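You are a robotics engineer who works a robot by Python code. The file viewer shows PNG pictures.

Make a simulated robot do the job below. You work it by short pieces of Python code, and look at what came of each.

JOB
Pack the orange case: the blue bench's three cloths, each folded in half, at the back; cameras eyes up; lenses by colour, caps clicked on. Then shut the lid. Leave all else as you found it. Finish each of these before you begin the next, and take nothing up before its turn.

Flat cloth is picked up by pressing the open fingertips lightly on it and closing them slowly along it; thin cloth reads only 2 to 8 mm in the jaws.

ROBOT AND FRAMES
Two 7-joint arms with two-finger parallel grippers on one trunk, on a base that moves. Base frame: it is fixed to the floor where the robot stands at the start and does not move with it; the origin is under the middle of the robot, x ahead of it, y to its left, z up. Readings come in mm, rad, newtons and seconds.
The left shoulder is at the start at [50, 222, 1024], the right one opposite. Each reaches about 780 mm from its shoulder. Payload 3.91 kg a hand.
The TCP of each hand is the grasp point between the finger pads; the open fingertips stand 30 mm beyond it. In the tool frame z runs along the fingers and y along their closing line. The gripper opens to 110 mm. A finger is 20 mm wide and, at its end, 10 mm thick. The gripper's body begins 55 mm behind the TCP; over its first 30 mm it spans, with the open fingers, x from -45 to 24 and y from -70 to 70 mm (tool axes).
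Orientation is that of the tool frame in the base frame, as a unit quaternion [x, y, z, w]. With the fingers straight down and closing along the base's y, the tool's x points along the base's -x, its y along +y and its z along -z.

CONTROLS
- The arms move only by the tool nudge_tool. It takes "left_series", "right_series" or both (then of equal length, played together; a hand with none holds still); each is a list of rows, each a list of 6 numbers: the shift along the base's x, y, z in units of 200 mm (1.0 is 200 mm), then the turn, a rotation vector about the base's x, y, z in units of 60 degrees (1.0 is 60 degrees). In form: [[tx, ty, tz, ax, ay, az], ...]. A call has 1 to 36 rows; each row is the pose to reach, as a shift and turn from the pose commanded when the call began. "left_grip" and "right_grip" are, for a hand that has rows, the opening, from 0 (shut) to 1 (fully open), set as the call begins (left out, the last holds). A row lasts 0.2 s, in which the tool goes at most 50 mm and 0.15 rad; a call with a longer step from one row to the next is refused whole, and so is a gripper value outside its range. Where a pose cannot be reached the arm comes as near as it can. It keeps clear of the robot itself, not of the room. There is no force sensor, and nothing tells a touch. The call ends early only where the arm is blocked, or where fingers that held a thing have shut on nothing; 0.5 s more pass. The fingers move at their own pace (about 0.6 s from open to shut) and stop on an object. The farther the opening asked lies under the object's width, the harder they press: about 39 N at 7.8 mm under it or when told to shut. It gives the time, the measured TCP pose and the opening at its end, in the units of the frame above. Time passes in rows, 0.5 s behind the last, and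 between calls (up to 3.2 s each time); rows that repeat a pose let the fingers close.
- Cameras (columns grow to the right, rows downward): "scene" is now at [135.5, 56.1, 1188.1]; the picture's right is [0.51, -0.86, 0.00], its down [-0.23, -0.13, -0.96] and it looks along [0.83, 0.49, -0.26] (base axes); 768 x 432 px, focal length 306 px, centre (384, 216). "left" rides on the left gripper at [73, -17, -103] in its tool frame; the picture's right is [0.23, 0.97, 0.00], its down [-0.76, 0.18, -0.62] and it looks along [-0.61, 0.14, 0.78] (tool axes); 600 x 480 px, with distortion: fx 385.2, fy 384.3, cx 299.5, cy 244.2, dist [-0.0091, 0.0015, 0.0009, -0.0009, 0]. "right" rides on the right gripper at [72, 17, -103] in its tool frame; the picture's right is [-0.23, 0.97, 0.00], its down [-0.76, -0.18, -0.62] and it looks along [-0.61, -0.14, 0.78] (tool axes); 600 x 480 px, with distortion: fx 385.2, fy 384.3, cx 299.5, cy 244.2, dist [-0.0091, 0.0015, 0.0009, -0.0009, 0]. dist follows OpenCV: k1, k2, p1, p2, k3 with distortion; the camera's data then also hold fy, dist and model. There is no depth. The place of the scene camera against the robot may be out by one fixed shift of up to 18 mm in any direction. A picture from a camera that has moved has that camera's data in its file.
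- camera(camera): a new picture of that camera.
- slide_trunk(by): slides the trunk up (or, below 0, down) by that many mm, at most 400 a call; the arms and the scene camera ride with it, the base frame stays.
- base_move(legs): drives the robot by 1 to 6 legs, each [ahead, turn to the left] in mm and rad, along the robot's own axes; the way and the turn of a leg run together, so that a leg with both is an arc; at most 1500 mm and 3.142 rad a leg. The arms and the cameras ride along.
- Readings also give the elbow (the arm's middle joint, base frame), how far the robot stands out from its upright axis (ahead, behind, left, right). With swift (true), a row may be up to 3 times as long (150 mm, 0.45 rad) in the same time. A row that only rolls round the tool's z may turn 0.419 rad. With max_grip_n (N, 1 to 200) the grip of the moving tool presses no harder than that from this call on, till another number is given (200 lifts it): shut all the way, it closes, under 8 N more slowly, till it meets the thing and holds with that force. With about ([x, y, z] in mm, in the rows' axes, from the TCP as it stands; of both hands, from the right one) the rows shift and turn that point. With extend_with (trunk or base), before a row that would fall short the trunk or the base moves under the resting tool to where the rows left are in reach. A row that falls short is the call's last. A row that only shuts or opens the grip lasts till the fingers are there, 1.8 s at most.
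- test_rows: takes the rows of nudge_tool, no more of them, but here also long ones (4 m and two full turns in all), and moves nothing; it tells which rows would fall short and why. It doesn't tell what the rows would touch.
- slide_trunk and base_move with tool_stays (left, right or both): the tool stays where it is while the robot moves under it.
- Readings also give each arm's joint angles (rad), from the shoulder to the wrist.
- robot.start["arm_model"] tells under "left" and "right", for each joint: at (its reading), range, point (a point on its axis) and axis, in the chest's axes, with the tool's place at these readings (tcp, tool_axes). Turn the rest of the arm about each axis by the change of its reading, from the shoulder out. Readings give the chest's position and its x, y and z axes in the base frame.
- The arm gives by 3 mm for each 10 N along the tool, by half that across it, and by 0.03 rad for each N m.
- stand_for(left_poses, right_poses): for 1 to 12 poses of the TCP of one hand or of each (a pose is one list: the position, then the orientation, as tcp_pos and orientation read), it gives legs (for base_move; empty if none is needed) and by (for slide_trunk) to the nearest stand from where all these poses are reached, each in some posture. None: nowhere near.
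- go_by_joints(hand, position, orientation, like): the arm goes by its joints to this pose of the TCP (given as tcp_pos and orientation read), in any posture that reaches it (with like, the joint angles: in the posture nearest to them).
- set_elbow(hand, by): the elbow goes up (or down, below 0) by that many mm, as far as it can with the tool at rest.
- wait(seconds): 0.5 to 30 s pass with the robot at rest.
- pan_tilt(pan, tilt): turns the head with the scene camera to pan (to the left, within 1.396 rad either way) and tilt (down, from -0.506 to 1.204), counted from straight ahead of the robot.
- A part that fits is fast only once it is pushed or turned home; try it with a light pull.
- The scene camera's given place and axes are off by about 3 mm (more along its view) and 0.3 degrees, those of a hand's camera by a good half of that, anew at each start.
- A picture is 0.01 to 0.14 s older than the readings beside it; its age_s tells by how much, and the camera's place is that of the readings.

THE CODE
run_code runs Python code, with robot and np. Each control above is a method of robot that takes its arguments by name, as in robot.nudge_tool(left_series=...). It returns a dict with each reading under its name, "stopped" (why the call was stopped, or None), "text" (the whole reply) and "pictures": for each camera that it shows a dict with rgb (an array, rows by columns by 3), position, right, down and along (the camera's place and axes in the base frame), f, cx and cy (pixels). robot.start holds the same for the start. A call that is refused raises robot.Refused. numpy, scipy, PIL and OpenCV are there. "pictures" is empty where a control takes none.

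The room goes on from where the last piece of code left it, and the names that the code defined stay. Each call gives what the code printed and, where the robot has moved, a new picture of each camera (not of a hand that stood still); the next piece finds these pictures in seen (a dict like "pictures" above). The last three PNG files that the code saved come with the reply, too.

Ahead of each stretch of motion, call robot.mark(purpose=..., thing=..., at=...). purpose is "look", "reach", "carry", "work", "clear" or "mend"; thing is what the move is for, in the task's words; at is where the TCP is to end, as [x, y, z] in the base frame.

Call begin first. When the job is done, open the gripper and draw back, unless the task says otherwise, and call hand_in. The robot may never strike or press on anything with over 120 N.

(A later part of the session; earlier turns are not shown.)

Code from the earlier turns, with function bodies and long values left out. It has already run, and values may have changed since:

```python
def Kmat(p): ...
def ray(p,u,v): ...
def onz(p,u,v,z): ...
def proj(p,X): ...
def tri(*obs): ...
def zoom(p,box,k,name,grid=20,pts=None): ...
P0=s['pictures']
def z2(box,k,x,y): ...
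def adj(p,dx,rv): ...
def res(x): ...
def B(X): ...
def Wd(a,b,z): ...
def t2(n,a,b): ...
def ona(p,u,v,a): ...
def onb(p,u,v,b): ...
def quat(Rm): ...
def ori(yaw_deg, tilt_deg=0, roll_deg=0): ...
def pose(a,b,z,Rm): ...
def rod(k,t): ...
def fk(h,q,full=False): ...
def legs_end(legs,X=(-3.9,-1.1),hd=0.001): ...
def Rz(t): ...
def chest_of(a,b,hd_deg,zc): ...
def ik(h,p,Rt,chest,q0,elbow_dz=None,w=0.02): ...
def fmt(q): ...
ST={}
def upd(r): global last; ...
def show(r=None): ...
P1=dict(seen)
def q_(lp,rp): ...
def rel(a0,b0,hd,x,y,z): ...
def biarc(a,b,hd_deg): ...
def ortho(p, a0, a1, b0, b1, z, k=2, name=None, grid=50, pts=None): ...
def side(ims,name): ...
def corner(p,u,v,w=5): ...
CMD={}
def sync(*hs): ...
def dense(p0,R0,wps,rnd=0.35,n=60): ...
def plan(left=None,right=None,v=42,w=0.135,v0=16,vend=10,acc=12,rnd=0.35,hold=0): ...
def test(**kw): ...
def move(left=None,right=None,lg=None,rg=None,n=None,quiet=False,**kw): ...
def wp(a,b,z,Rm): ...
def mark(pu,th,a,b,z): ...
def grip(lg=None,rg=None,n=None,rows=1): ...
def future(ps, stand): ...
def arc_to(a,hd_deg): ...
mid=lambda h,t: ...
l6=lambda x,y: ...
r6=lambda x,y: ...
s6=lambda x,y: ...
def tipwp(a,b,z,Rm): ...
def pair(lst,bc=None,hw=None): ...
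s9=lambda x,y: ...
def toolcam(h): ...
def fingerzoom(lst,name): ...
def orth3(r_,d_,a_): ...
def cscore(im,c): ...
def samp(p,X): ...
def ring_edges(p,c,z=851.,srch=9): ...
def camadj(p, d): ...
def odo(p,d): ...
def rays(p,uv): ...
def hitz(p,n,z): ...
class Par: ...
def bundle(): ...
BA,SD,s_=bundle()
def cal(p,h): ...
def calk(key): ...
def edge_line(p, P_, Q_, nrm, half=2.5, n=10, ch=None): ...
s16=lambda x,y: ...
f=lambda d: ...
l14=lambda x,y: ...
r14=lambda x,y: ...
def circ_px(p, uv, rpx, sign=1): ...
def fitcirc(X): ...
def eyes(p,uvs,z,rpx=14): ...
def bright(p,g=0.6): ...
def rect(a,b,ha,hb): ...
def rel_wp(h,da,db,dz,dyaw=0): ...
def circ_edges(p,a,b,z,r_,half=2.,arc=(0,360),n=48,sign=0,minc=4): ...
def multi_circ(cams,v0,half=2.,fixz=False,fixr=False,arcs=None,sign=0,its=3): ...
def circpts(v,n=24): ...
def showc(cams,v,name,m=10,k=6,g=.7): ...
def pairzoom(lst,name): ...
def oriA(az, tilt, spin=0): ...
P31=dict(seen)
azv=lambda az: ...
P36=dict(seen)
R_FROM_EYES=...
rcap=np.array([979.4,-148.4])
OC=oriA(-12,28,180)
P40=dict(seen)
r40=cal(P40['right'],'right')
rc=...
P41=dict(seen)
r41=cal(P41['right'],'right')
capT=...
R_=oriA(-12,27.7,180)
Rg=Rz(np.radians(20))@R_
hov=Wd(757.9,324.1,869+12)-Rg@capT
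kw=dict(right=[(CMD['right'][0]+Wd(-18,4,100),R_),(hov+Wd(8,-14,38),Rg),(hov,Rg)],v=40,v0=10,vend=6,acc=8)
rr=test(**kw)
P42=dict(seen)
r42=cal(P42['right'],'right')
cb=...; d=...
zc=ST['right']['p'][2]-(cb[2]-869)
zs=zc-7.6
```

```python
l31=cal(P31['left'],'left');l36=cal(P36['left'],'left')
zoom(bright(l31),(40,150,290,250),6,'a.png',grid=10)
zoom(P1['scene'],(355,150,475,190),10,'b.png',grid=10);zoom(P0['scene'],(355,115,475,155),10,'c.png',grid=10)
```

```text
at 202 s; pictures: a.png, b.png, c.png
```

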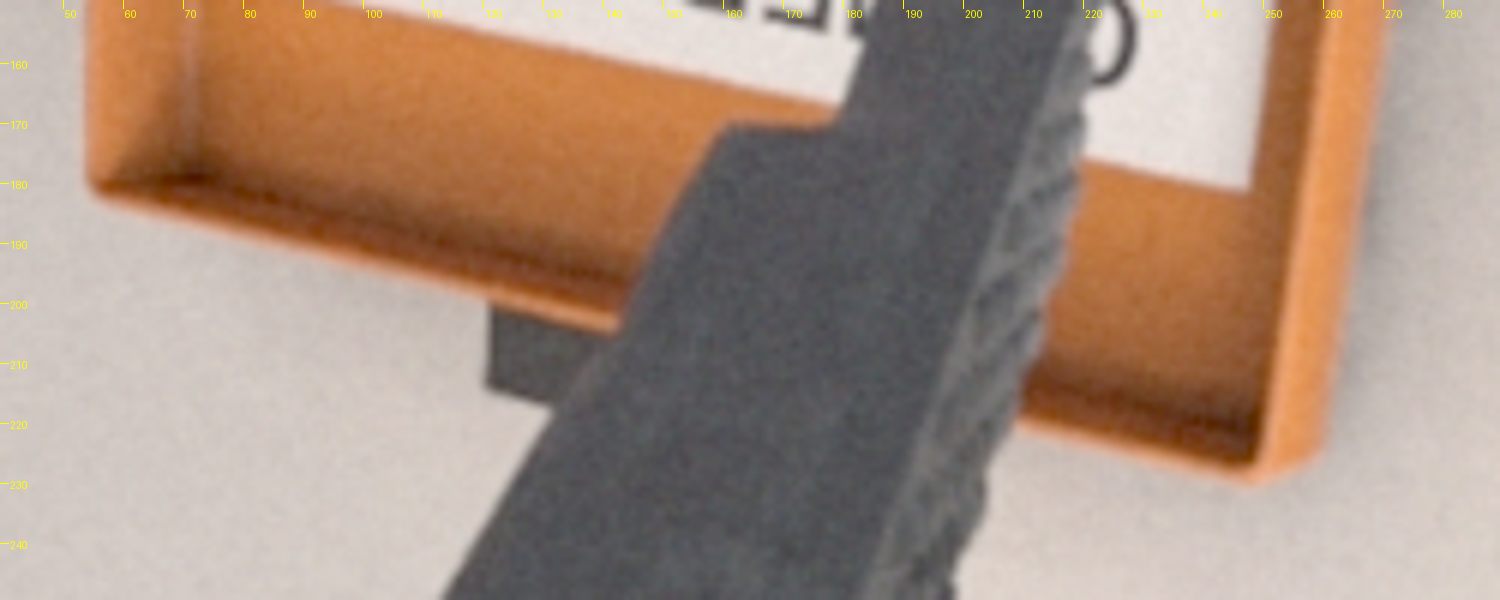

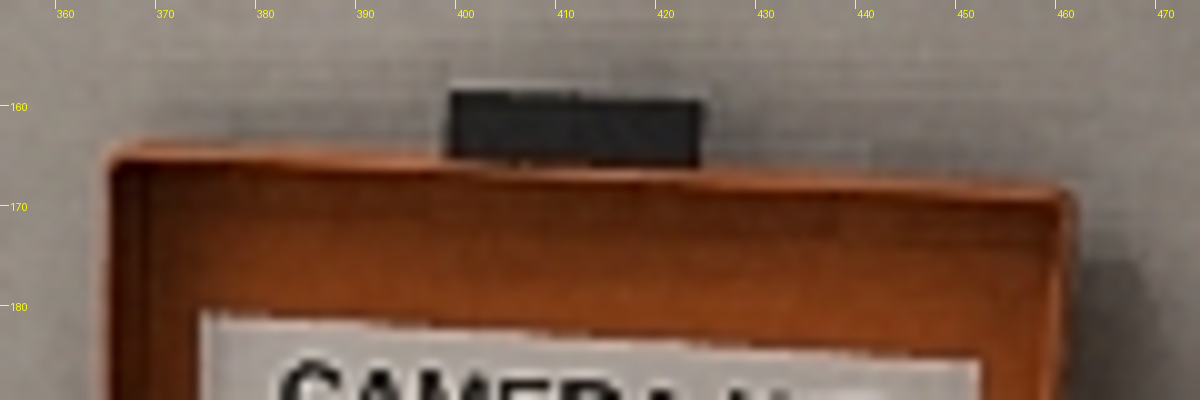

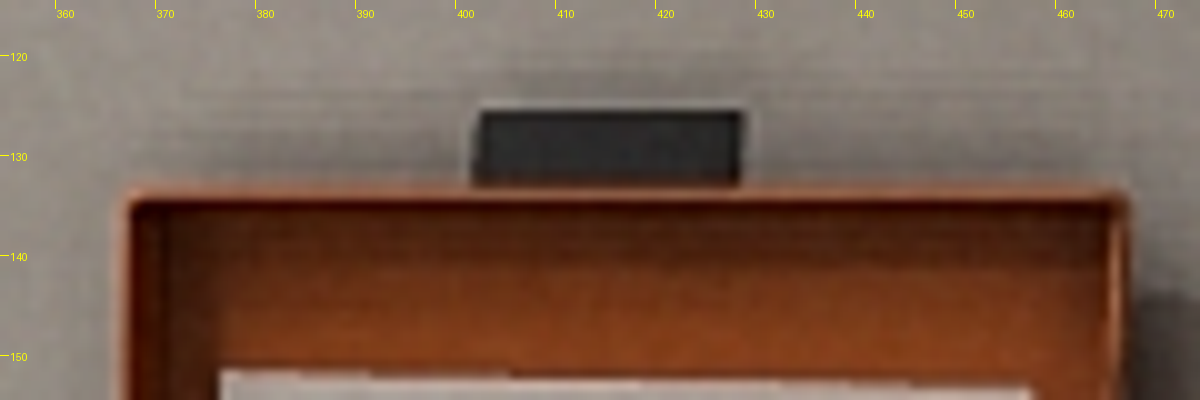

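```python
L31=lambda x,y:z2((40,150),6,x,y)
print('rim top right',B(onb(l31,*L31(88,192),67)),'rim top left',B(onb(l31,*L31(1258,486),365.5)),'back top left',B(onb(l31,*L31(1322,456),365.5)))
for bb_ in(176,178,180): print('tab right top',B(onb(l31,*L31(487,388),bb_)))
s0=odo(cal(P0['scene'],'scene'),BA['odoA']);s1=odo(cal(P1['scene'],'scene'),BA['odoA'])
c0=lambda x,y:z2((355,115),10,x,y);c1=lambda x,y:z2((355,150),10,x,y)
for n_,o_ in{'tabR':[(l31,*L31(487,388)),(s0,*c0(746,111)),(s1,*c1(703,100))],'tabL':[(s0,*c0(480,110)),(s1,*c1(449,91))],'rimR':[(l31,*L31(88,192)),(s0,*c0(1130,192)),(s1,*c1(1074,190))],'rimL':[(l31,*L31(1258,486)),(s0,*c0(118,188)),(s1,*c1(106,150))]}.items():
    X,e=tri(*o_);print(n_,B(X),e)
print(B(ona(s0,*c0(480,110),1068)),B(ona(s0,*c0(746,111),1068)),B(ona(s0,*c0(476,186),1068)))
```

```text
rim top right [1056.2   67.  1167.3] rim top left [1047.9  365.5 1167.9] back top left [1081.1  365.5 1164. ]
tab right top [1061.4  176.  1190.1]
tab right top [1058.9  178.  1189.5]
tab right top [1056.5  180.  1189. ]
tabR [1061.6  176.5 1192. ] [2.0, 0.6, 1.5]
tabL [1059.2  254.6 1193.3] [0.1, 0.1]
rimR [1057.1   67.2 1169.9] [2.7, 0.5, 2.5]
rimL [1052.3  364.4 1170.4] [1.9, 1.4, 1.2]
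[1068.   256.6 1193.5] [1068.   177.4 1192.6] [1068.   257.5 1171.7]
at 202 s; pictures: none, as the robot has not moved
```

```python
mark("clear","red cap",749.7,323.5,894)
move(right=[rel_wp('right',0,0,893.8-CMD['right'][0][2])],v=5,v0=5,vend=3,acc=2)
grip(rg=45,n=30)
OT=oriA(6,76,180)
pre=tipwp(1000,210,1205,OT)
kw=dict(right=[(CMD['right'][0]+Wd(-4,0,55),CMD['right'][1]),(pre[0]-[0,0,150],OT)],v=42,v0=10,vend=12,acc=9)
rr=test(**kw)
mark("reach","lid",*B(pre[0]))
if 'every row is in reach' in rr['text']:
    move(**kw)
    Pchk=robot.camera(camera='scene')['pictures']['scene'];zoom(Pchk,(260,80,520,220),5,'a.png',grid=0)
    upd(robot.slide_trunk(by=150));show();sync()
```

```text
t 203.0 stopped None {"right joints allow a turn about the tool's z of": [5.236, -1.222]}
  left [744.3 499.  959.6] z-axis [ 82.  -33.  -46.8] y-axis [37.4 92.7  0.3] w 56.6 [ 1.35  1.57 -1.29  2.28  1.08 -0.62  0.60]
  right [749.5 323.1 894.5] z-axis [ 46.4   6.6 -88.3] y-axis [ 13.6 -99.1  -0.3] w 34.4 [ 1.66 -0.04 -1.58  1.50  1.18 -1.48 -1.73]
  base [279.7 216.7] -0.32 chest [ 284.6  216.5 1033.5] out [500.0, 290.0, 580.0, 290.0] head [-0.002, 0.799]
  err right [-0.2 -0.8  0.7] [ 3.5 -3.6 -3.6] rows 2
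t 203.5 stopped None {"right joints allow a turn about the tool's z of": [5.236, -1.222]}
  left [744.3 499.1 959.4] z-axis [ 82.  -33.  -46.8] y-axis [37.4 92.7  0.3] w 56.6 [ 1.35  1.57 -1.29  2.28  1.08 -0.62  0.60]
  right [749.4 324.2 893.4] z-axis [ 46.4   6.7 -88.4] y-axis [ 13.8 -99.   -0.2] w 45.4 [ 1.66 -0.04 -1.58  1.49  1.18 -1.48 -1.73]
  base [279.7 216.7] -0.32 chest [ 284.6  216.5 1033.5] out [500.0, 290.0, 580.0, 290.0] head [-0.002, 0.799]
  err right [-0.3  0.3 -0.4]
11 rows: every row is in reach
t 206.2 stopped None {"right joints allow a turn about the tool's z of": [4.712, -1.92]}
  left [744.3 499.1 959.5] z-axis [ 82.  -33.  -46.8] y-axis [37.4 92.7  0.3] w 56.6 [ 1.35  1.57 -1.29  2.28  1.09 -0.63  0.60]
  right [ 971.1  206.3 1062.5] z-axis [ 96.5  10.7 -23.8] y-axis [ 10.8 -99.4  -0.6] w 45.4 [ 1.77  0.21 -1.63  1.25  0.53 -0.95 -1.80]
  base [279.7 216.7] -0.32 chest [ 284.5  216.6 1032.9] out [720.0, 290.0, 580.0, 330.0] head [-0.002, 0.799]
  err right [ 0.  -0.7  0.2] [ 6.2 -3.1  3.7] rows 11
t 208.6 stopped None {}
  left [ 744.4  499.  1108.6] z-axis [ 82.  -32.7 -46.9] y-axis [37.2 92.8  0.3] w 56.6 [ 1.41  1.57 -1.35  2.28  1.08 -0.62  0.60]
  right [ 970.5  206.7 1211.1] z-axis [ 96.5  10.7 -24. ] y-axis [ 10.8 -99.4  -0.6] w 45.4 [ 1.78  0.21 -1.65  1.25  0.53 -0.95 -1.78]
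  base [279.7 216.7] -0.32 chest [ 284.6  216.6 1183. ] out [720.0, 290.0, 580.0, 330.0] head [-0.002, 0.799]
at 209 s; pictures: scene, right, left, a.png
```

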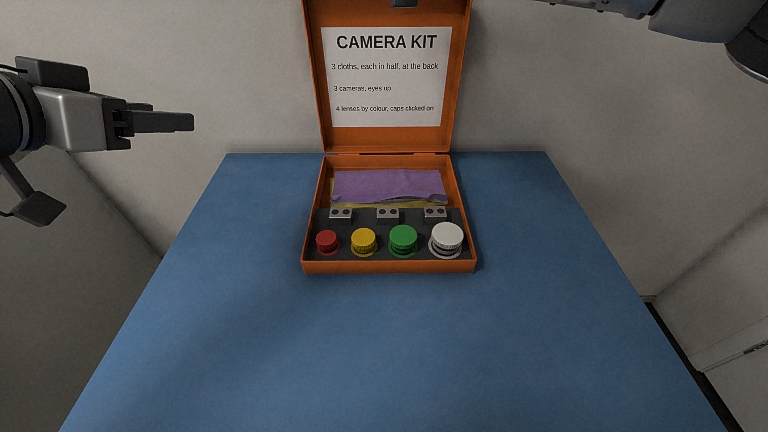

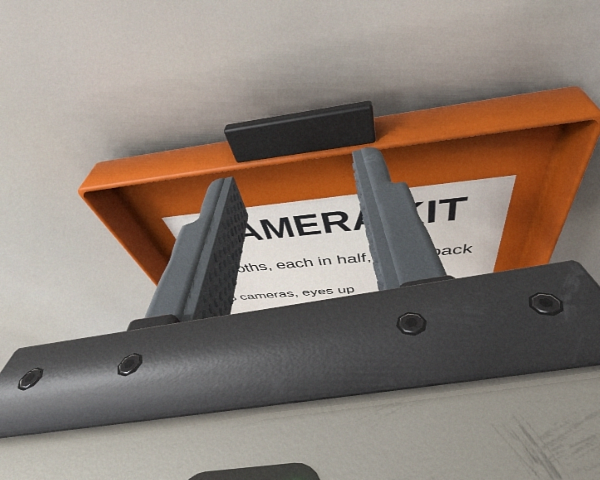

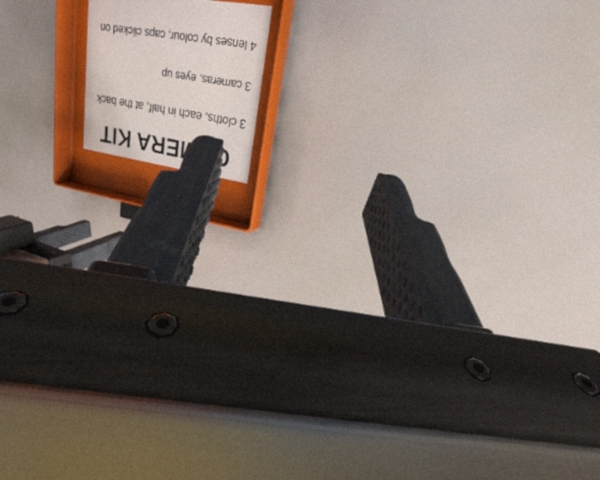

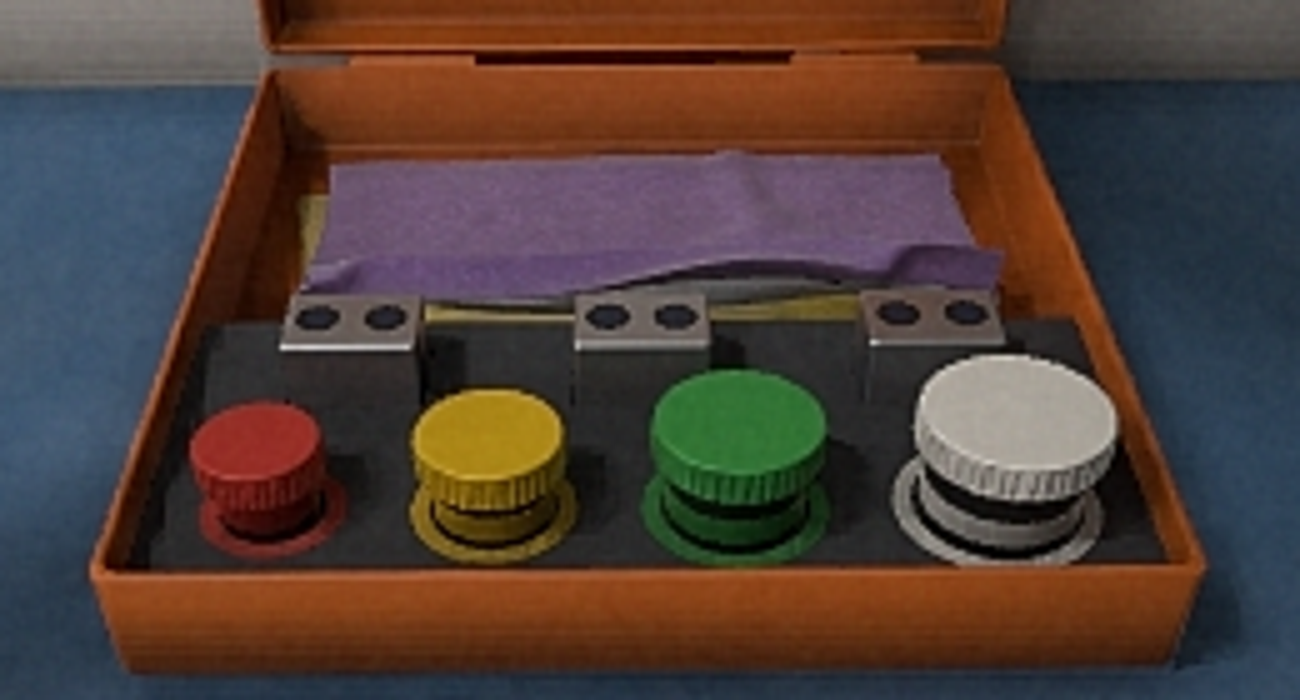

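```python
P43=dict(seen);r43=cal(P43['right'],'right');l43=cal(P43['left'],'left')
zoom(bright(r43,.55),(205,85,395,185),7,'a.png',grid=10)
pairzoom([(r43,(65,150,135,215),8),(r43,(540,75,600,140),8)],'b.png')
zoom(bright(l43),(40,165,290,250),6,'c.png',grid=10)
```

```text
at 209 s; pictures: a.png, b.png, c.png
```

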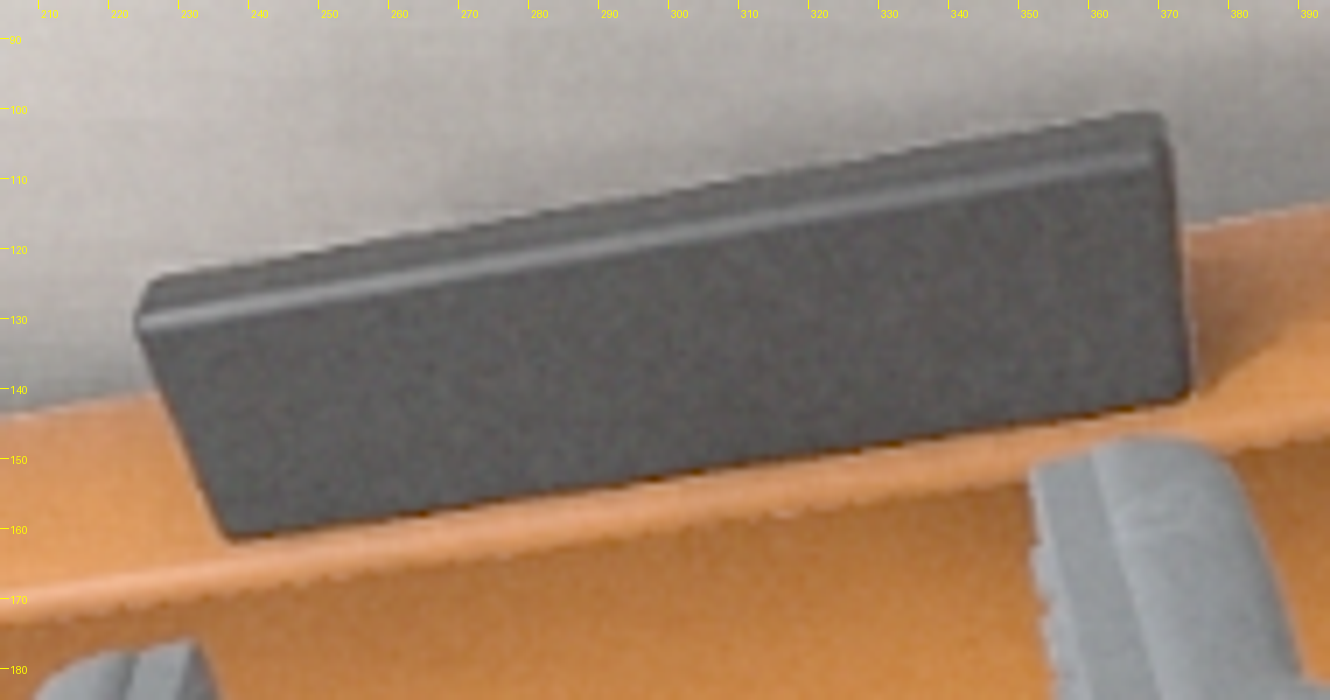

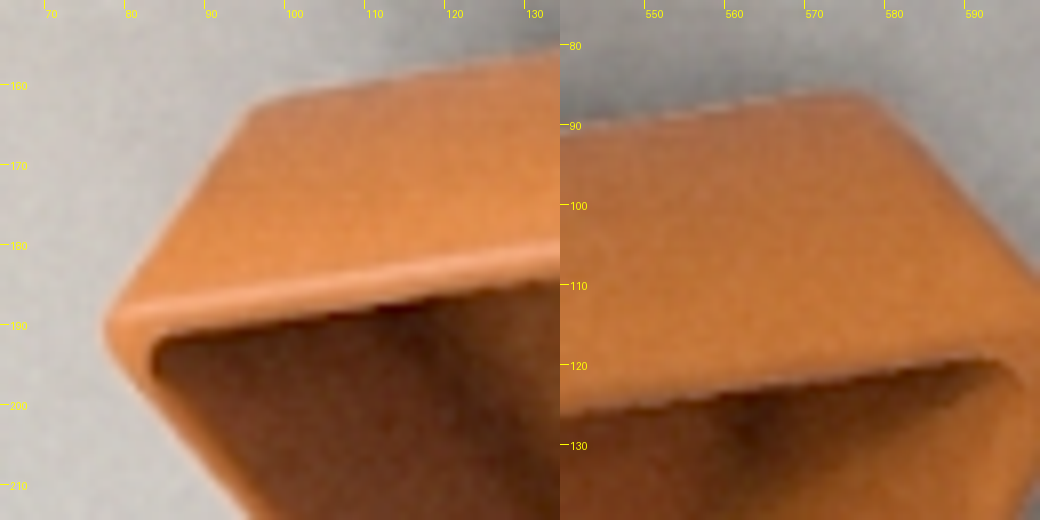

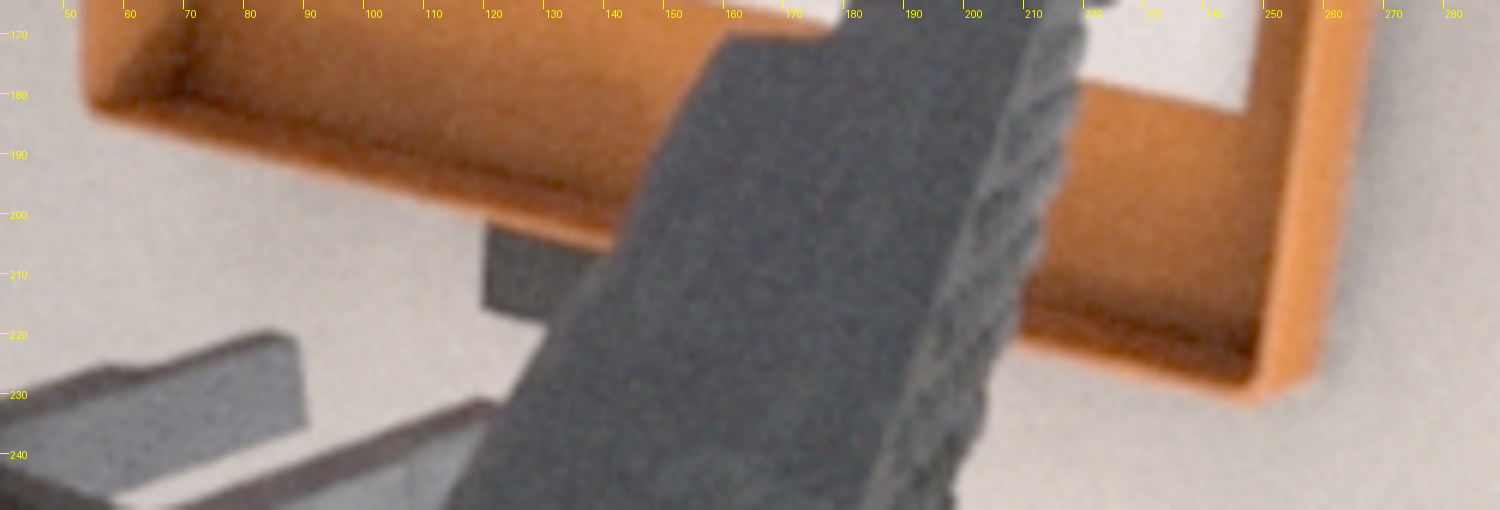

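```python
T43=lambda x,y:z2((205,85),7,x,y);L43=lambda x,y:z2((40,165),6,x,y)
for n_,o_ in{'tab front top R':[(r43,*T43(1168,150)),(l43,*L43(481,310))],'rim L':[(r43,*z2((65,150),8,101,312)),(l43,*L43(1256,408))],'back L':[(r43,*z2((65,150),8,255,100)),(l43,*L43(1318,380))],'inner R':[(r43,*z2((540,75),8,1012-560,358)),(l43,*L43(98,106))]}.items():
    X,e=tri(*o_);print(n_,B(X),e)
for n_,uv,b_ in(('front top L',(133,322),256),('front top R',(1170,150),176),('back top L',(150,275),256),('back top R',(1163,108),176),('base L',(226,547),256),('base R',(1192,402),176)):
    print(n_,[B(ona(r43,*T43(*uv),a)) for a in(1058,1062,1066)])
```

```text
tab front top R [1060.5  176.6 1191.4] [0.6, 0.6]
rim L [1054.7  363.7 1170.6] [1.0, 1.0]
back L [1084.3  364.9 1166.7] [1.0, 1.0]
inner R [1057.4   69.3 1166. ] [0.0, 0.0]
front top L [array([1058. ,  255.7, 1193.5]), array([1062. ,  257.5, 1190.8]), array([1066. ,  259.3, 1188.1])]
front top R [array([1058. ,  176.9, 1193.6]), array([1062. ,  176.8, 1190.9]), array([1066. ,  176.8, 1188.1])]
back top L [array([1058. ,  252.8, 1197.3]), array([1062. ,  254.5, 1194.7]), array([1066. ,  256.3, 1192.1])]
back top R [array([1058. ,  177.1, 1197. ]), array([1062. ,  177. , 1194.4]), array([1066. ,  177. , 1191.7])]
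base L [array([1058. ,  256.6, 1170.6]), array([1062. ,  258.4, 1167.4]), array([1066. ,  260.3, 1164.1])]
base R [array([1058. ,  177. , 1171.1]), array([1062. ,  176.9, 1167.8]), array([1066. ,  176.9, 1164.6])]
at 209 s; pictures: none, as the robot has not moved
```

```python
HG=np.array([1027.,860.]);PV=np.array([1062.8,1185.]);RP=np.linalg.norm(PV-HG);A0=np.degrees(np.arctan2(PV[1]-HG[1],-(PV[0]-HG[0])));print(RP,A0)
def lidwp(ang,b=216.7):
    t=52+(76-52)*(ang-1.1)/(A0-1.1);Rm=oriA(0,t,180);r_=np.radians(ang)
    return (Wd(HG[0]-RP*np.cos(r_),b,HG[1]+RP*np.sin(r_))-22*Rm[:,2],Rm)
g0=lidwp(A0)
kw=dict(right=[(g0[0]-25*g0[1][:,2]+[0,0,3],g0[1]),g0],v=16,v0=8,vend=5,acc=3)
rr=test(**kw)
rr2=test(right=[g0]+[lidwp(a) for a in np.linspace(A0,0,12)[1:]],rnd=0)
mark("reach","lid",*B(g0[0]))
if 'every row is in reach' in rr['text'] and 'every row is in reach' in rr2['text']: move(rg=98,**kw)
```

```text
326.96580861001354 96.28600769605467
7 rows: every row is in reach
17 rows: every row is in reach
t 210.4 stopped None {"right joints allow a turn about the tool's z of": [5.585, -1.222]}
  left [ 744.3  498.9 1109.3] z-axis [ 82.  -33.  -46.8] y-axis [37.4 92.7  0.3] w 56.6 [ 1.41  1.56 -1.35  2.28  1.08 -0.63  0.60]
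  right [1041.2  216.3 1191.7] z-axis [ 97.    0.3 -24.3] y-axis [   0.3 -100.     0.1] w 97.4 [ 1.70 -0.11 -1.65  0.60  0.57 -0.76 -1.93]
  base [279.7 216.7] -0.32 chest [ 284.5  216.6 1183. ] out [790.0, 290.0, 580.0, 290.0] head [-0.002, 0.799]
  err right [-0.3 -0.4  1.4] [-0.6  1.2  2.9] rows 7
at 210 s; pictures: scene, right
```

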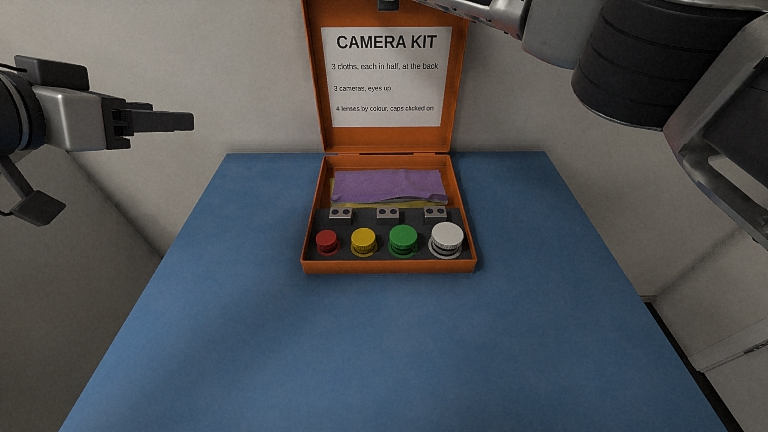

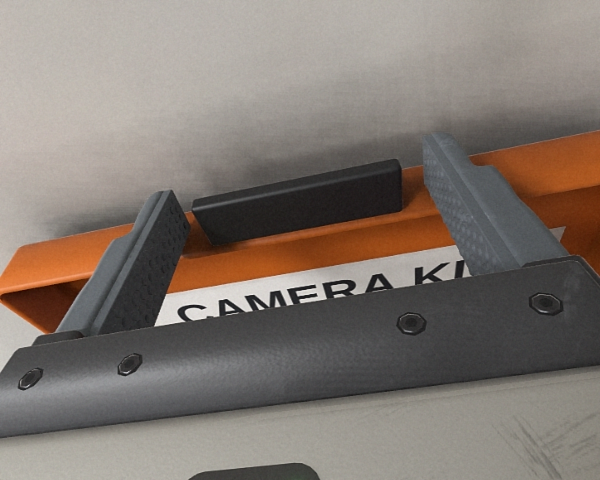

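```python
P44=dict(seen);r44=cal(P44['right'],'right')
M=[Wd(a,b,z) for b in(176.7,256.7) for a,z in((1058.3,1170.4),(1060.4,1191.8),(1066.3,1191.4))]
zoom(bright(r44,.6),(140,120,470,270),4.5,'a.png',grid=20,pts=proj(r44,M))
print([ (ST['right']['R'].T@(m-ST['right']['p'])).round(1) for m in M])
```

```text
[array([-16.5,  39.7,  21.7]), array([ 4.7, 39.7, 18.5]), array([ 5.8, 39.7, 24.3]), array([-16.4, -40.3,  21.9]), array([  4.8, -40.3,  18.7]), array([  5.9, -40.3,  24.6])]
at 210 s; pictures: a.png
```

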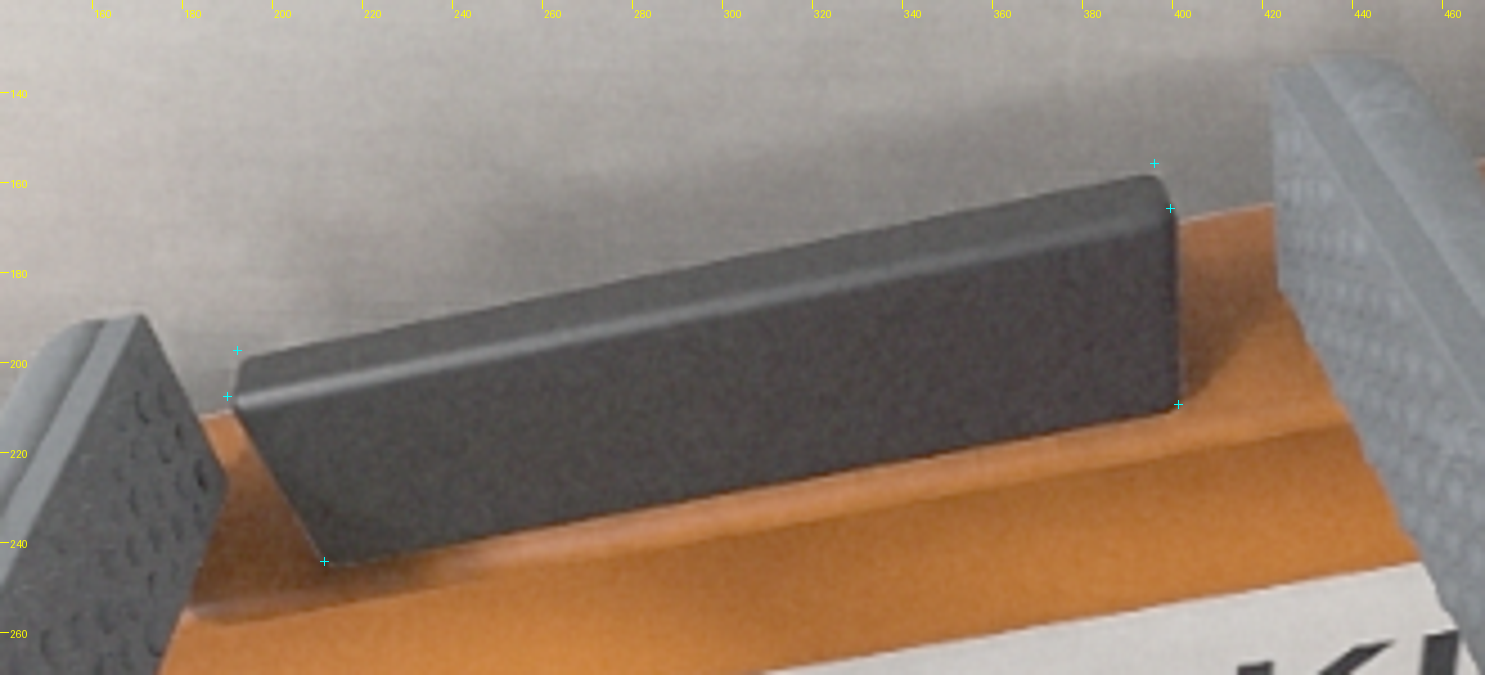

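```python
mark("work","lid",*B(lidwp(4)[0]))
grip(rg=0,n=18)
if 77<ST['right']['w']<82:
    sync('right')
    pvT=np.array([-1.8,0,22.2]);pw=B(ST['right']['p']+ST['right']['R']@pvT);PV=np.array([pw[0],pw[2]])
    RP=np.linalg.norm(PV-HG);A0=np.degrees(np.arctan2(PV[1]-HG[1],-(PV[0]-HG[0])));print(PV,RP,A0)
    def lidwp(ang,b=216.7):
        t=58+(76-58)*(ang-1.1)/(A0-1.1);Rm=oriA(0,t,180);r_=np.radians(ang)
        return (Wd(HG[0]-RP*np.cos(r_),b,HG[1]+RP*np.sin(r_))-Rm@pvT,Rm)
    kw=dict(right=[lidwp(a) for a in np.linspace(A0,4,31)[1:]],rnd=0,v=22,v0=6,vend=6,acc=3)
    rr=test(**kw)
    if 'every row is in reach' in rr['text']: move(**kw)
```

```text
t 211.7 stopped None {"right joints allow a turn about the tool's z of": [5.585, -1.222]}
  left [ 744.3  499.3 1109.3] z-axis [ 82.1 -32.7 -46.8] y-axis [37.2 92.8  0.3] w 56.6 [ 1.41  1.56 -1.35  2.28  1.08 -0.63  0.60]
  right [1041.3  216.9 1191.4] z-axis [ 97.    0.1 -24.2] y-axis [   0.2 -100.     0.2] w 79.9 [ 1.70 -0.11 -1.65  0.60  0.57 -0.76 -1.93]
  base [279.7 216.7] -0.32 chest [ 284.7  216.7 1183. ] out [790.0, 290.0, 580.0, 290.0] head [-0.002, 0.799]
  err right [-0.1  0.2  1.1]
[1062.4 1184.3] 326.20591827364285 96.23186653685838
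28 rows: every row is in reach
t 217.7 stopped None {"right joints allow a turn about the tool's z of": [4.363, -2.618]}
  left [ 744.7  498.9 1109.2] z-axis [ 81.9 -32.9 -46.9] y-axis [37.4 92.7  0.3] w 56.6 [ 1.41  1.56 -1.35  2.28  1.09 -0.63  0.60]
  right [685.  216.4 895.9] z-axis [ 86.    0.2 -51. ] y-axis [  -0.  -100.    -0.4] w 79.9 [ 1.33  0.14 -2.07  2.01  0.18 -1.74 -1.03]
  base [279.7 216.7] -0.32 chest [ 285.   216.5 1182.8] out [500.0, 290.0, 580.0, 320.0] head [-0.002, 0.799]
  err right [ 1.4 -0.3  0. ] [  4.4 -13.2  -0.1] rows 28
at 218 s; pictures: scene, right
```

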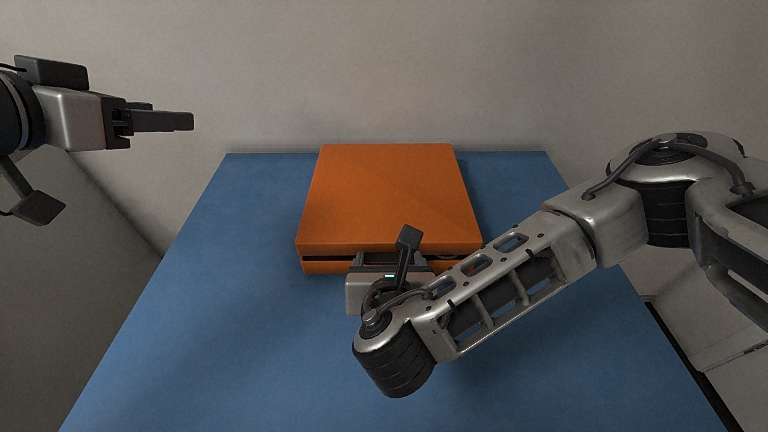

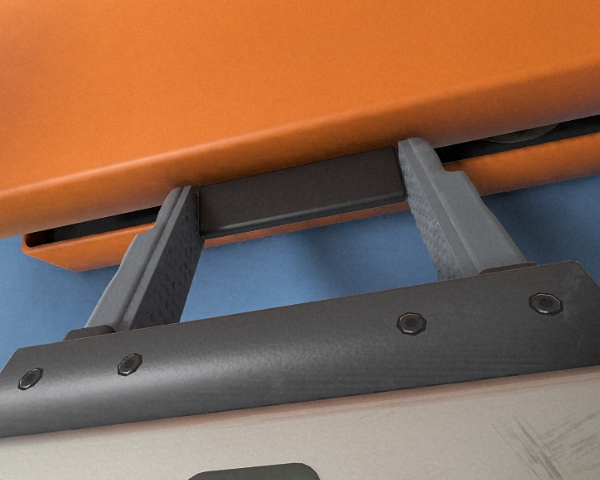

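```python
mark("work","lid",*B(lidwp(0.5)[0]))
w_=lidwp(0.5);w_=(w_[0]+Wd(.8,0,0),CMD['right'][1])
move(right=[w_],v=5,v0=4,vend=2.5,acc=1)
pairzoom([(robot.camera(camera='scene')['pictures']['scene'],(285,225,495,285),7)],'a.png')
```

```text
t 218.8 stopped None {"right joints allow a turn about the tool's z of": [4.363, -2.618]}
  left [ 743.9  498.6 1109.9] z-axis [ 82.  -33.  -46.8] y-axis [37.4 92.7  0.3] w 56.6 [ 1.41  1.56 -1.35  2.28  1.09 -0.63  0.60]
  right [684.2 216.4 879.2] z-axis [ 86.1   0.3 -50.9] y-axis [  -0.1 -100.    -0.7] w 79.9 [ 1.29  0.14 -2.10  1.97  0.15 -1.71 -1.01]
  base [279.7 216.7] -0.32 chest [ 284.   216.2 1183. ] out [500.0, 290.0, 580.0, 310.0] head [-0.002, 0.799]
  err right [ 0.5 -0.3  3. ] [  6.9 -15.2  -1. ] rows 5
at 219 s; pictures: scene, right, a.png
```

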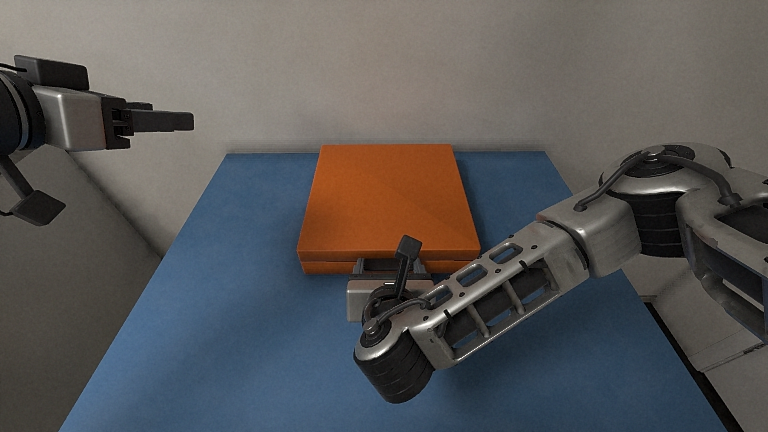

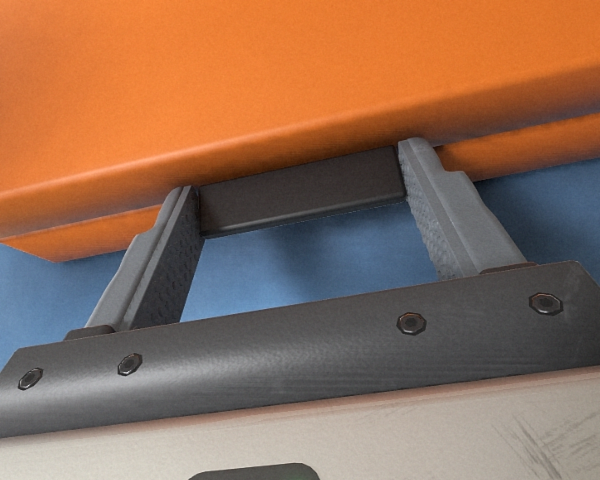

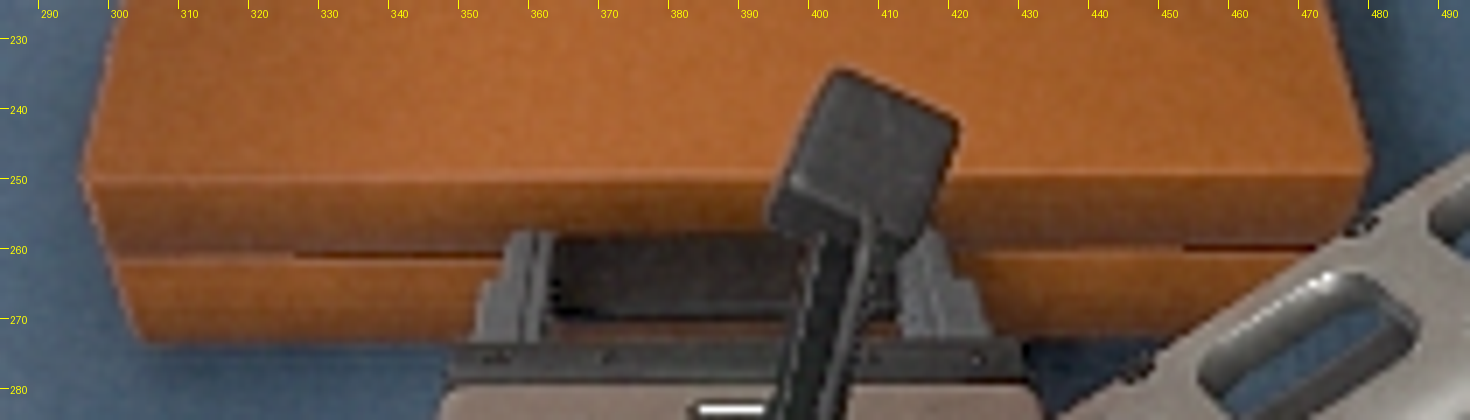

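```python
mark("clear","lid",690,20,1030)
grip(rg=104,n=18)
kw=dict(right=[(CMD['right'][0]+Wd(-14,0,45),CMD['right'][1]),wp(690,20,1030,oriA(8,55,180))],v=38,v0=8,vend=10,acc=8)
rr=test(**kw)
if 'every row is in reach' in rr['text']: move(**kw)
fs=cal(robot.camera(camera='scene')['pictures']['scene'],'scene')
box=[Wd(a,b,z) for a,b,z in((716,67,888.5),(716,365,888.5),(1025,67,888.5),(1025,365,888.5),(716,67,858.5),(716,365,858.5),(716.5,67,821),(716.5,365,821))]
zoom(fs,(270,125,510,295),6,'a.png',grid=20,pts=proj(fs,box))
```

```text
t 219.6 stopped None {"right joints allow a turn about the tool's z of": [4.363, -2.618]}
  left [ 744.3  499.  1109.4] z-axis [ 82.  -33.  -46.8] y-axis [37.4 92.7  0.3] w 56.6 [ 1.41  1.56 -1.35  2.28  1.09 -0.63  0.60]
  right [683.7 216.6 875.5] z-axis [ 85.6  -0.5 -51.7] y-axis [  -0.6 -100.     0.1] w 103.9 [ 1.29  0.13 -2.10  1.96  0.16 -1.72 -1.02]
  base [279.7 216.7] -0.32 chest [ 284.6  216.5 1182.8] out [500.0, 290.0, 580.0, 310.0] head [-0.002, 0.799]
  err right [-0.  -0.1 -0.7]
10 rows: right hand would fall short: row 8, 9, 10 (row 8: joint 4 at its end (1 is at the shoulder); short by 27.0 mm and 0.017 rad; the last pose is in reach with the trunk moved by 50.0 mm; with extend_with the robot looks for a place from which the rows are in reach)
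at 220 s; pictures: scene, right, a.png
```

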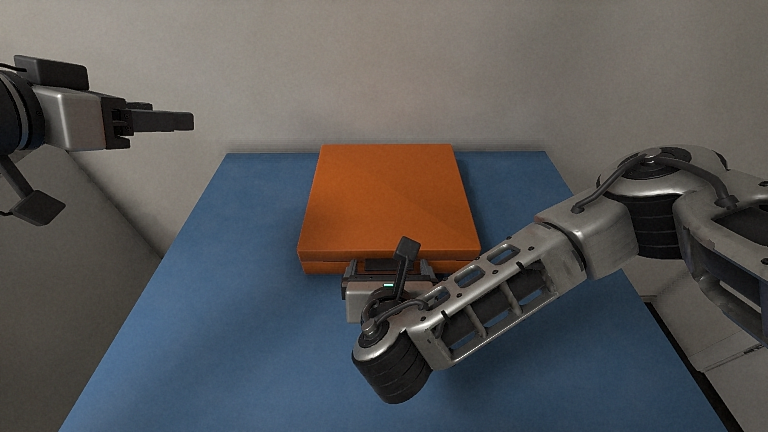

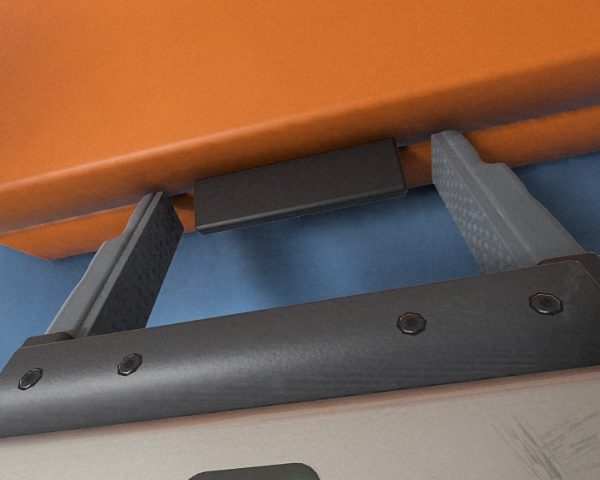

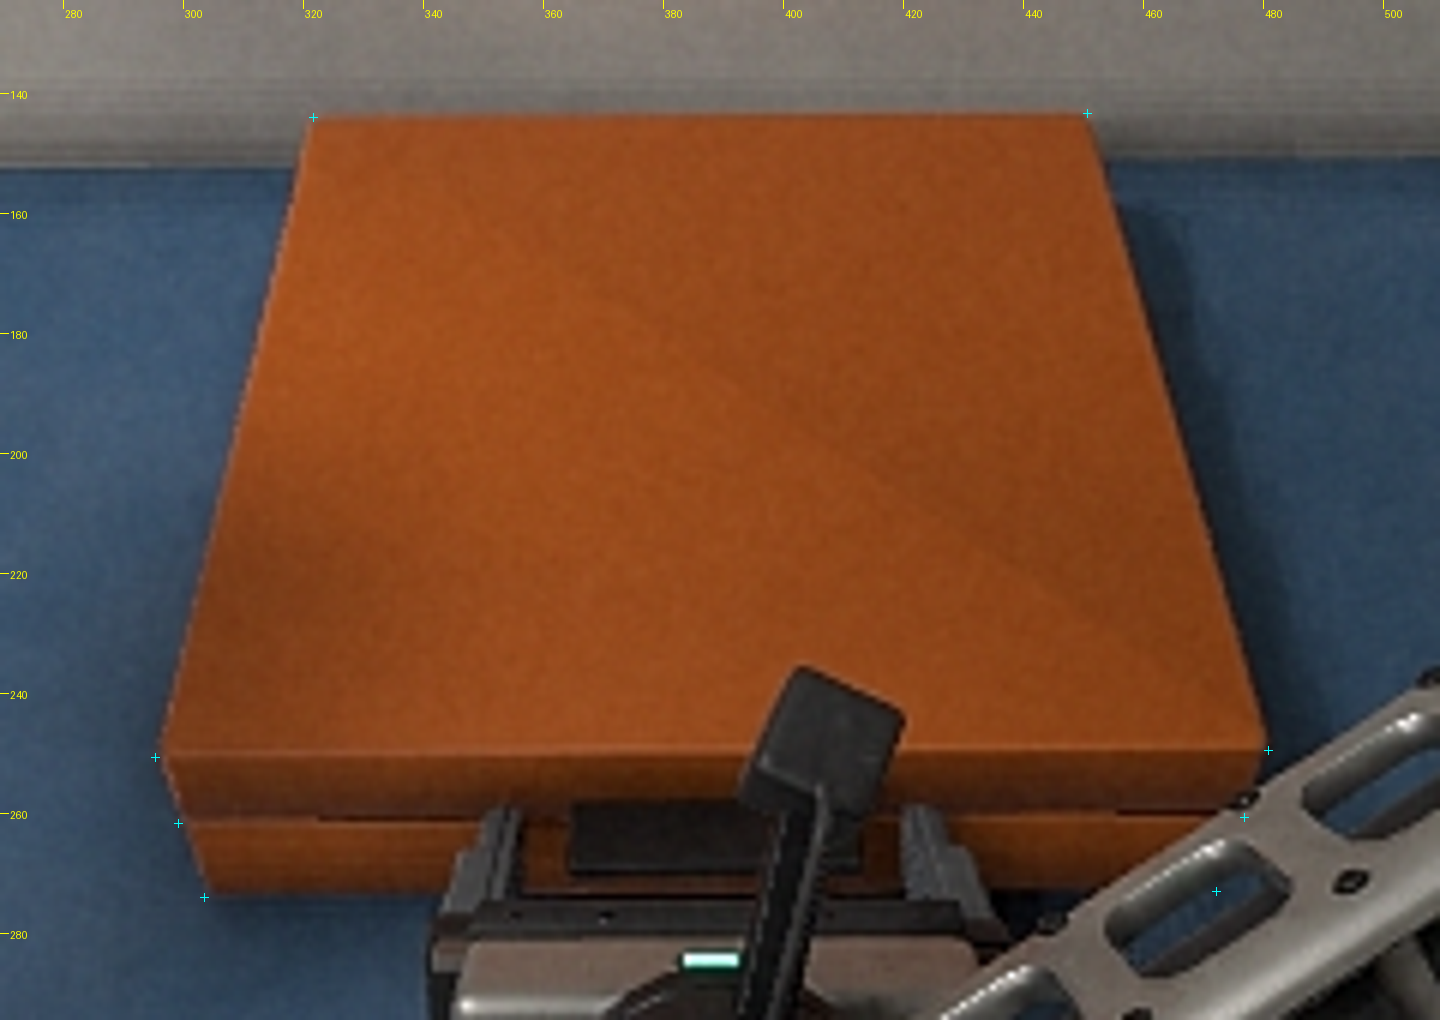

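```python
kw=dict(right=[(CMD['right'][0]+Wd(-14,0,50),CMD['right'][1]),wp(670,90,1010,oriA(0,32,180))],v=38,v0=8,vend=10,acc=8)
rr=test(**kw)
mark("clear","lid",670,90,1010)
if 'every row is in reach' in rr['text']: move(**kw)
```

```text
9 rows: every row is in reach
t 221.7 stopped None {"right joints allow a turn about the tool's z of": [4.887, -1.92]}
  left [ 744.2  498.9 1109.4] z-axis [ 82.  -33.  -46.8] y-axis [37.4 92.7  0.3] w 56.6 [ 1.41  1.57 -1.35  2.28  1.09 -0.63  0.60]
  right [ 670.    89.4 1009.9] z-axis [ 53.2  -0.  -84.7] y-axis [  -0.4 -100.    -0.2] w 103.9 [ 1.63  0.76 -1.68  2.38  0.99 -1.53 -1.49]
  base [279.7 216.7] -0.32 chest [ 284.6  216.4 1182.8] out [500.0, 290.0, 580.0, 480.0] head [-0.002, 0.799]
  err right [-0.  -0.6 -0.1] [ 2.  -2.5 -3.6] rows 9
at 222 s; pictures: scene, right
```

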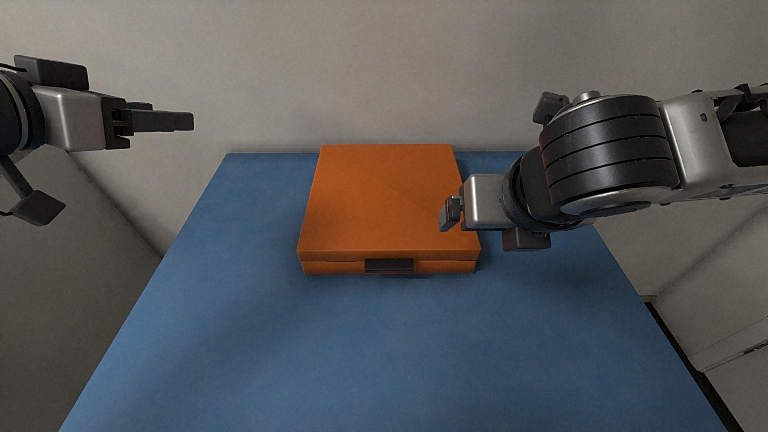

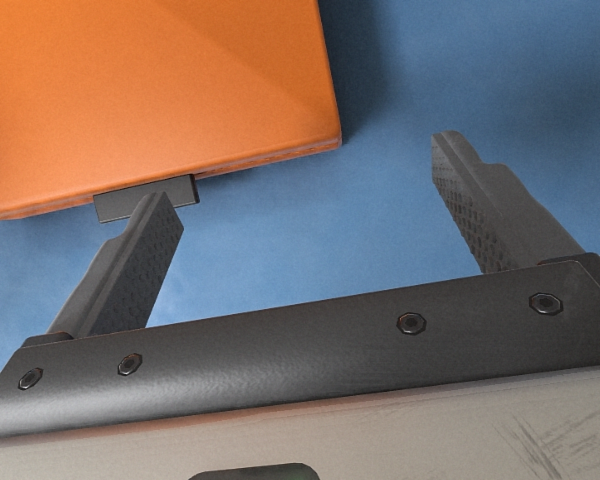

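Request:
hand_in()

```text
Handed in.
```

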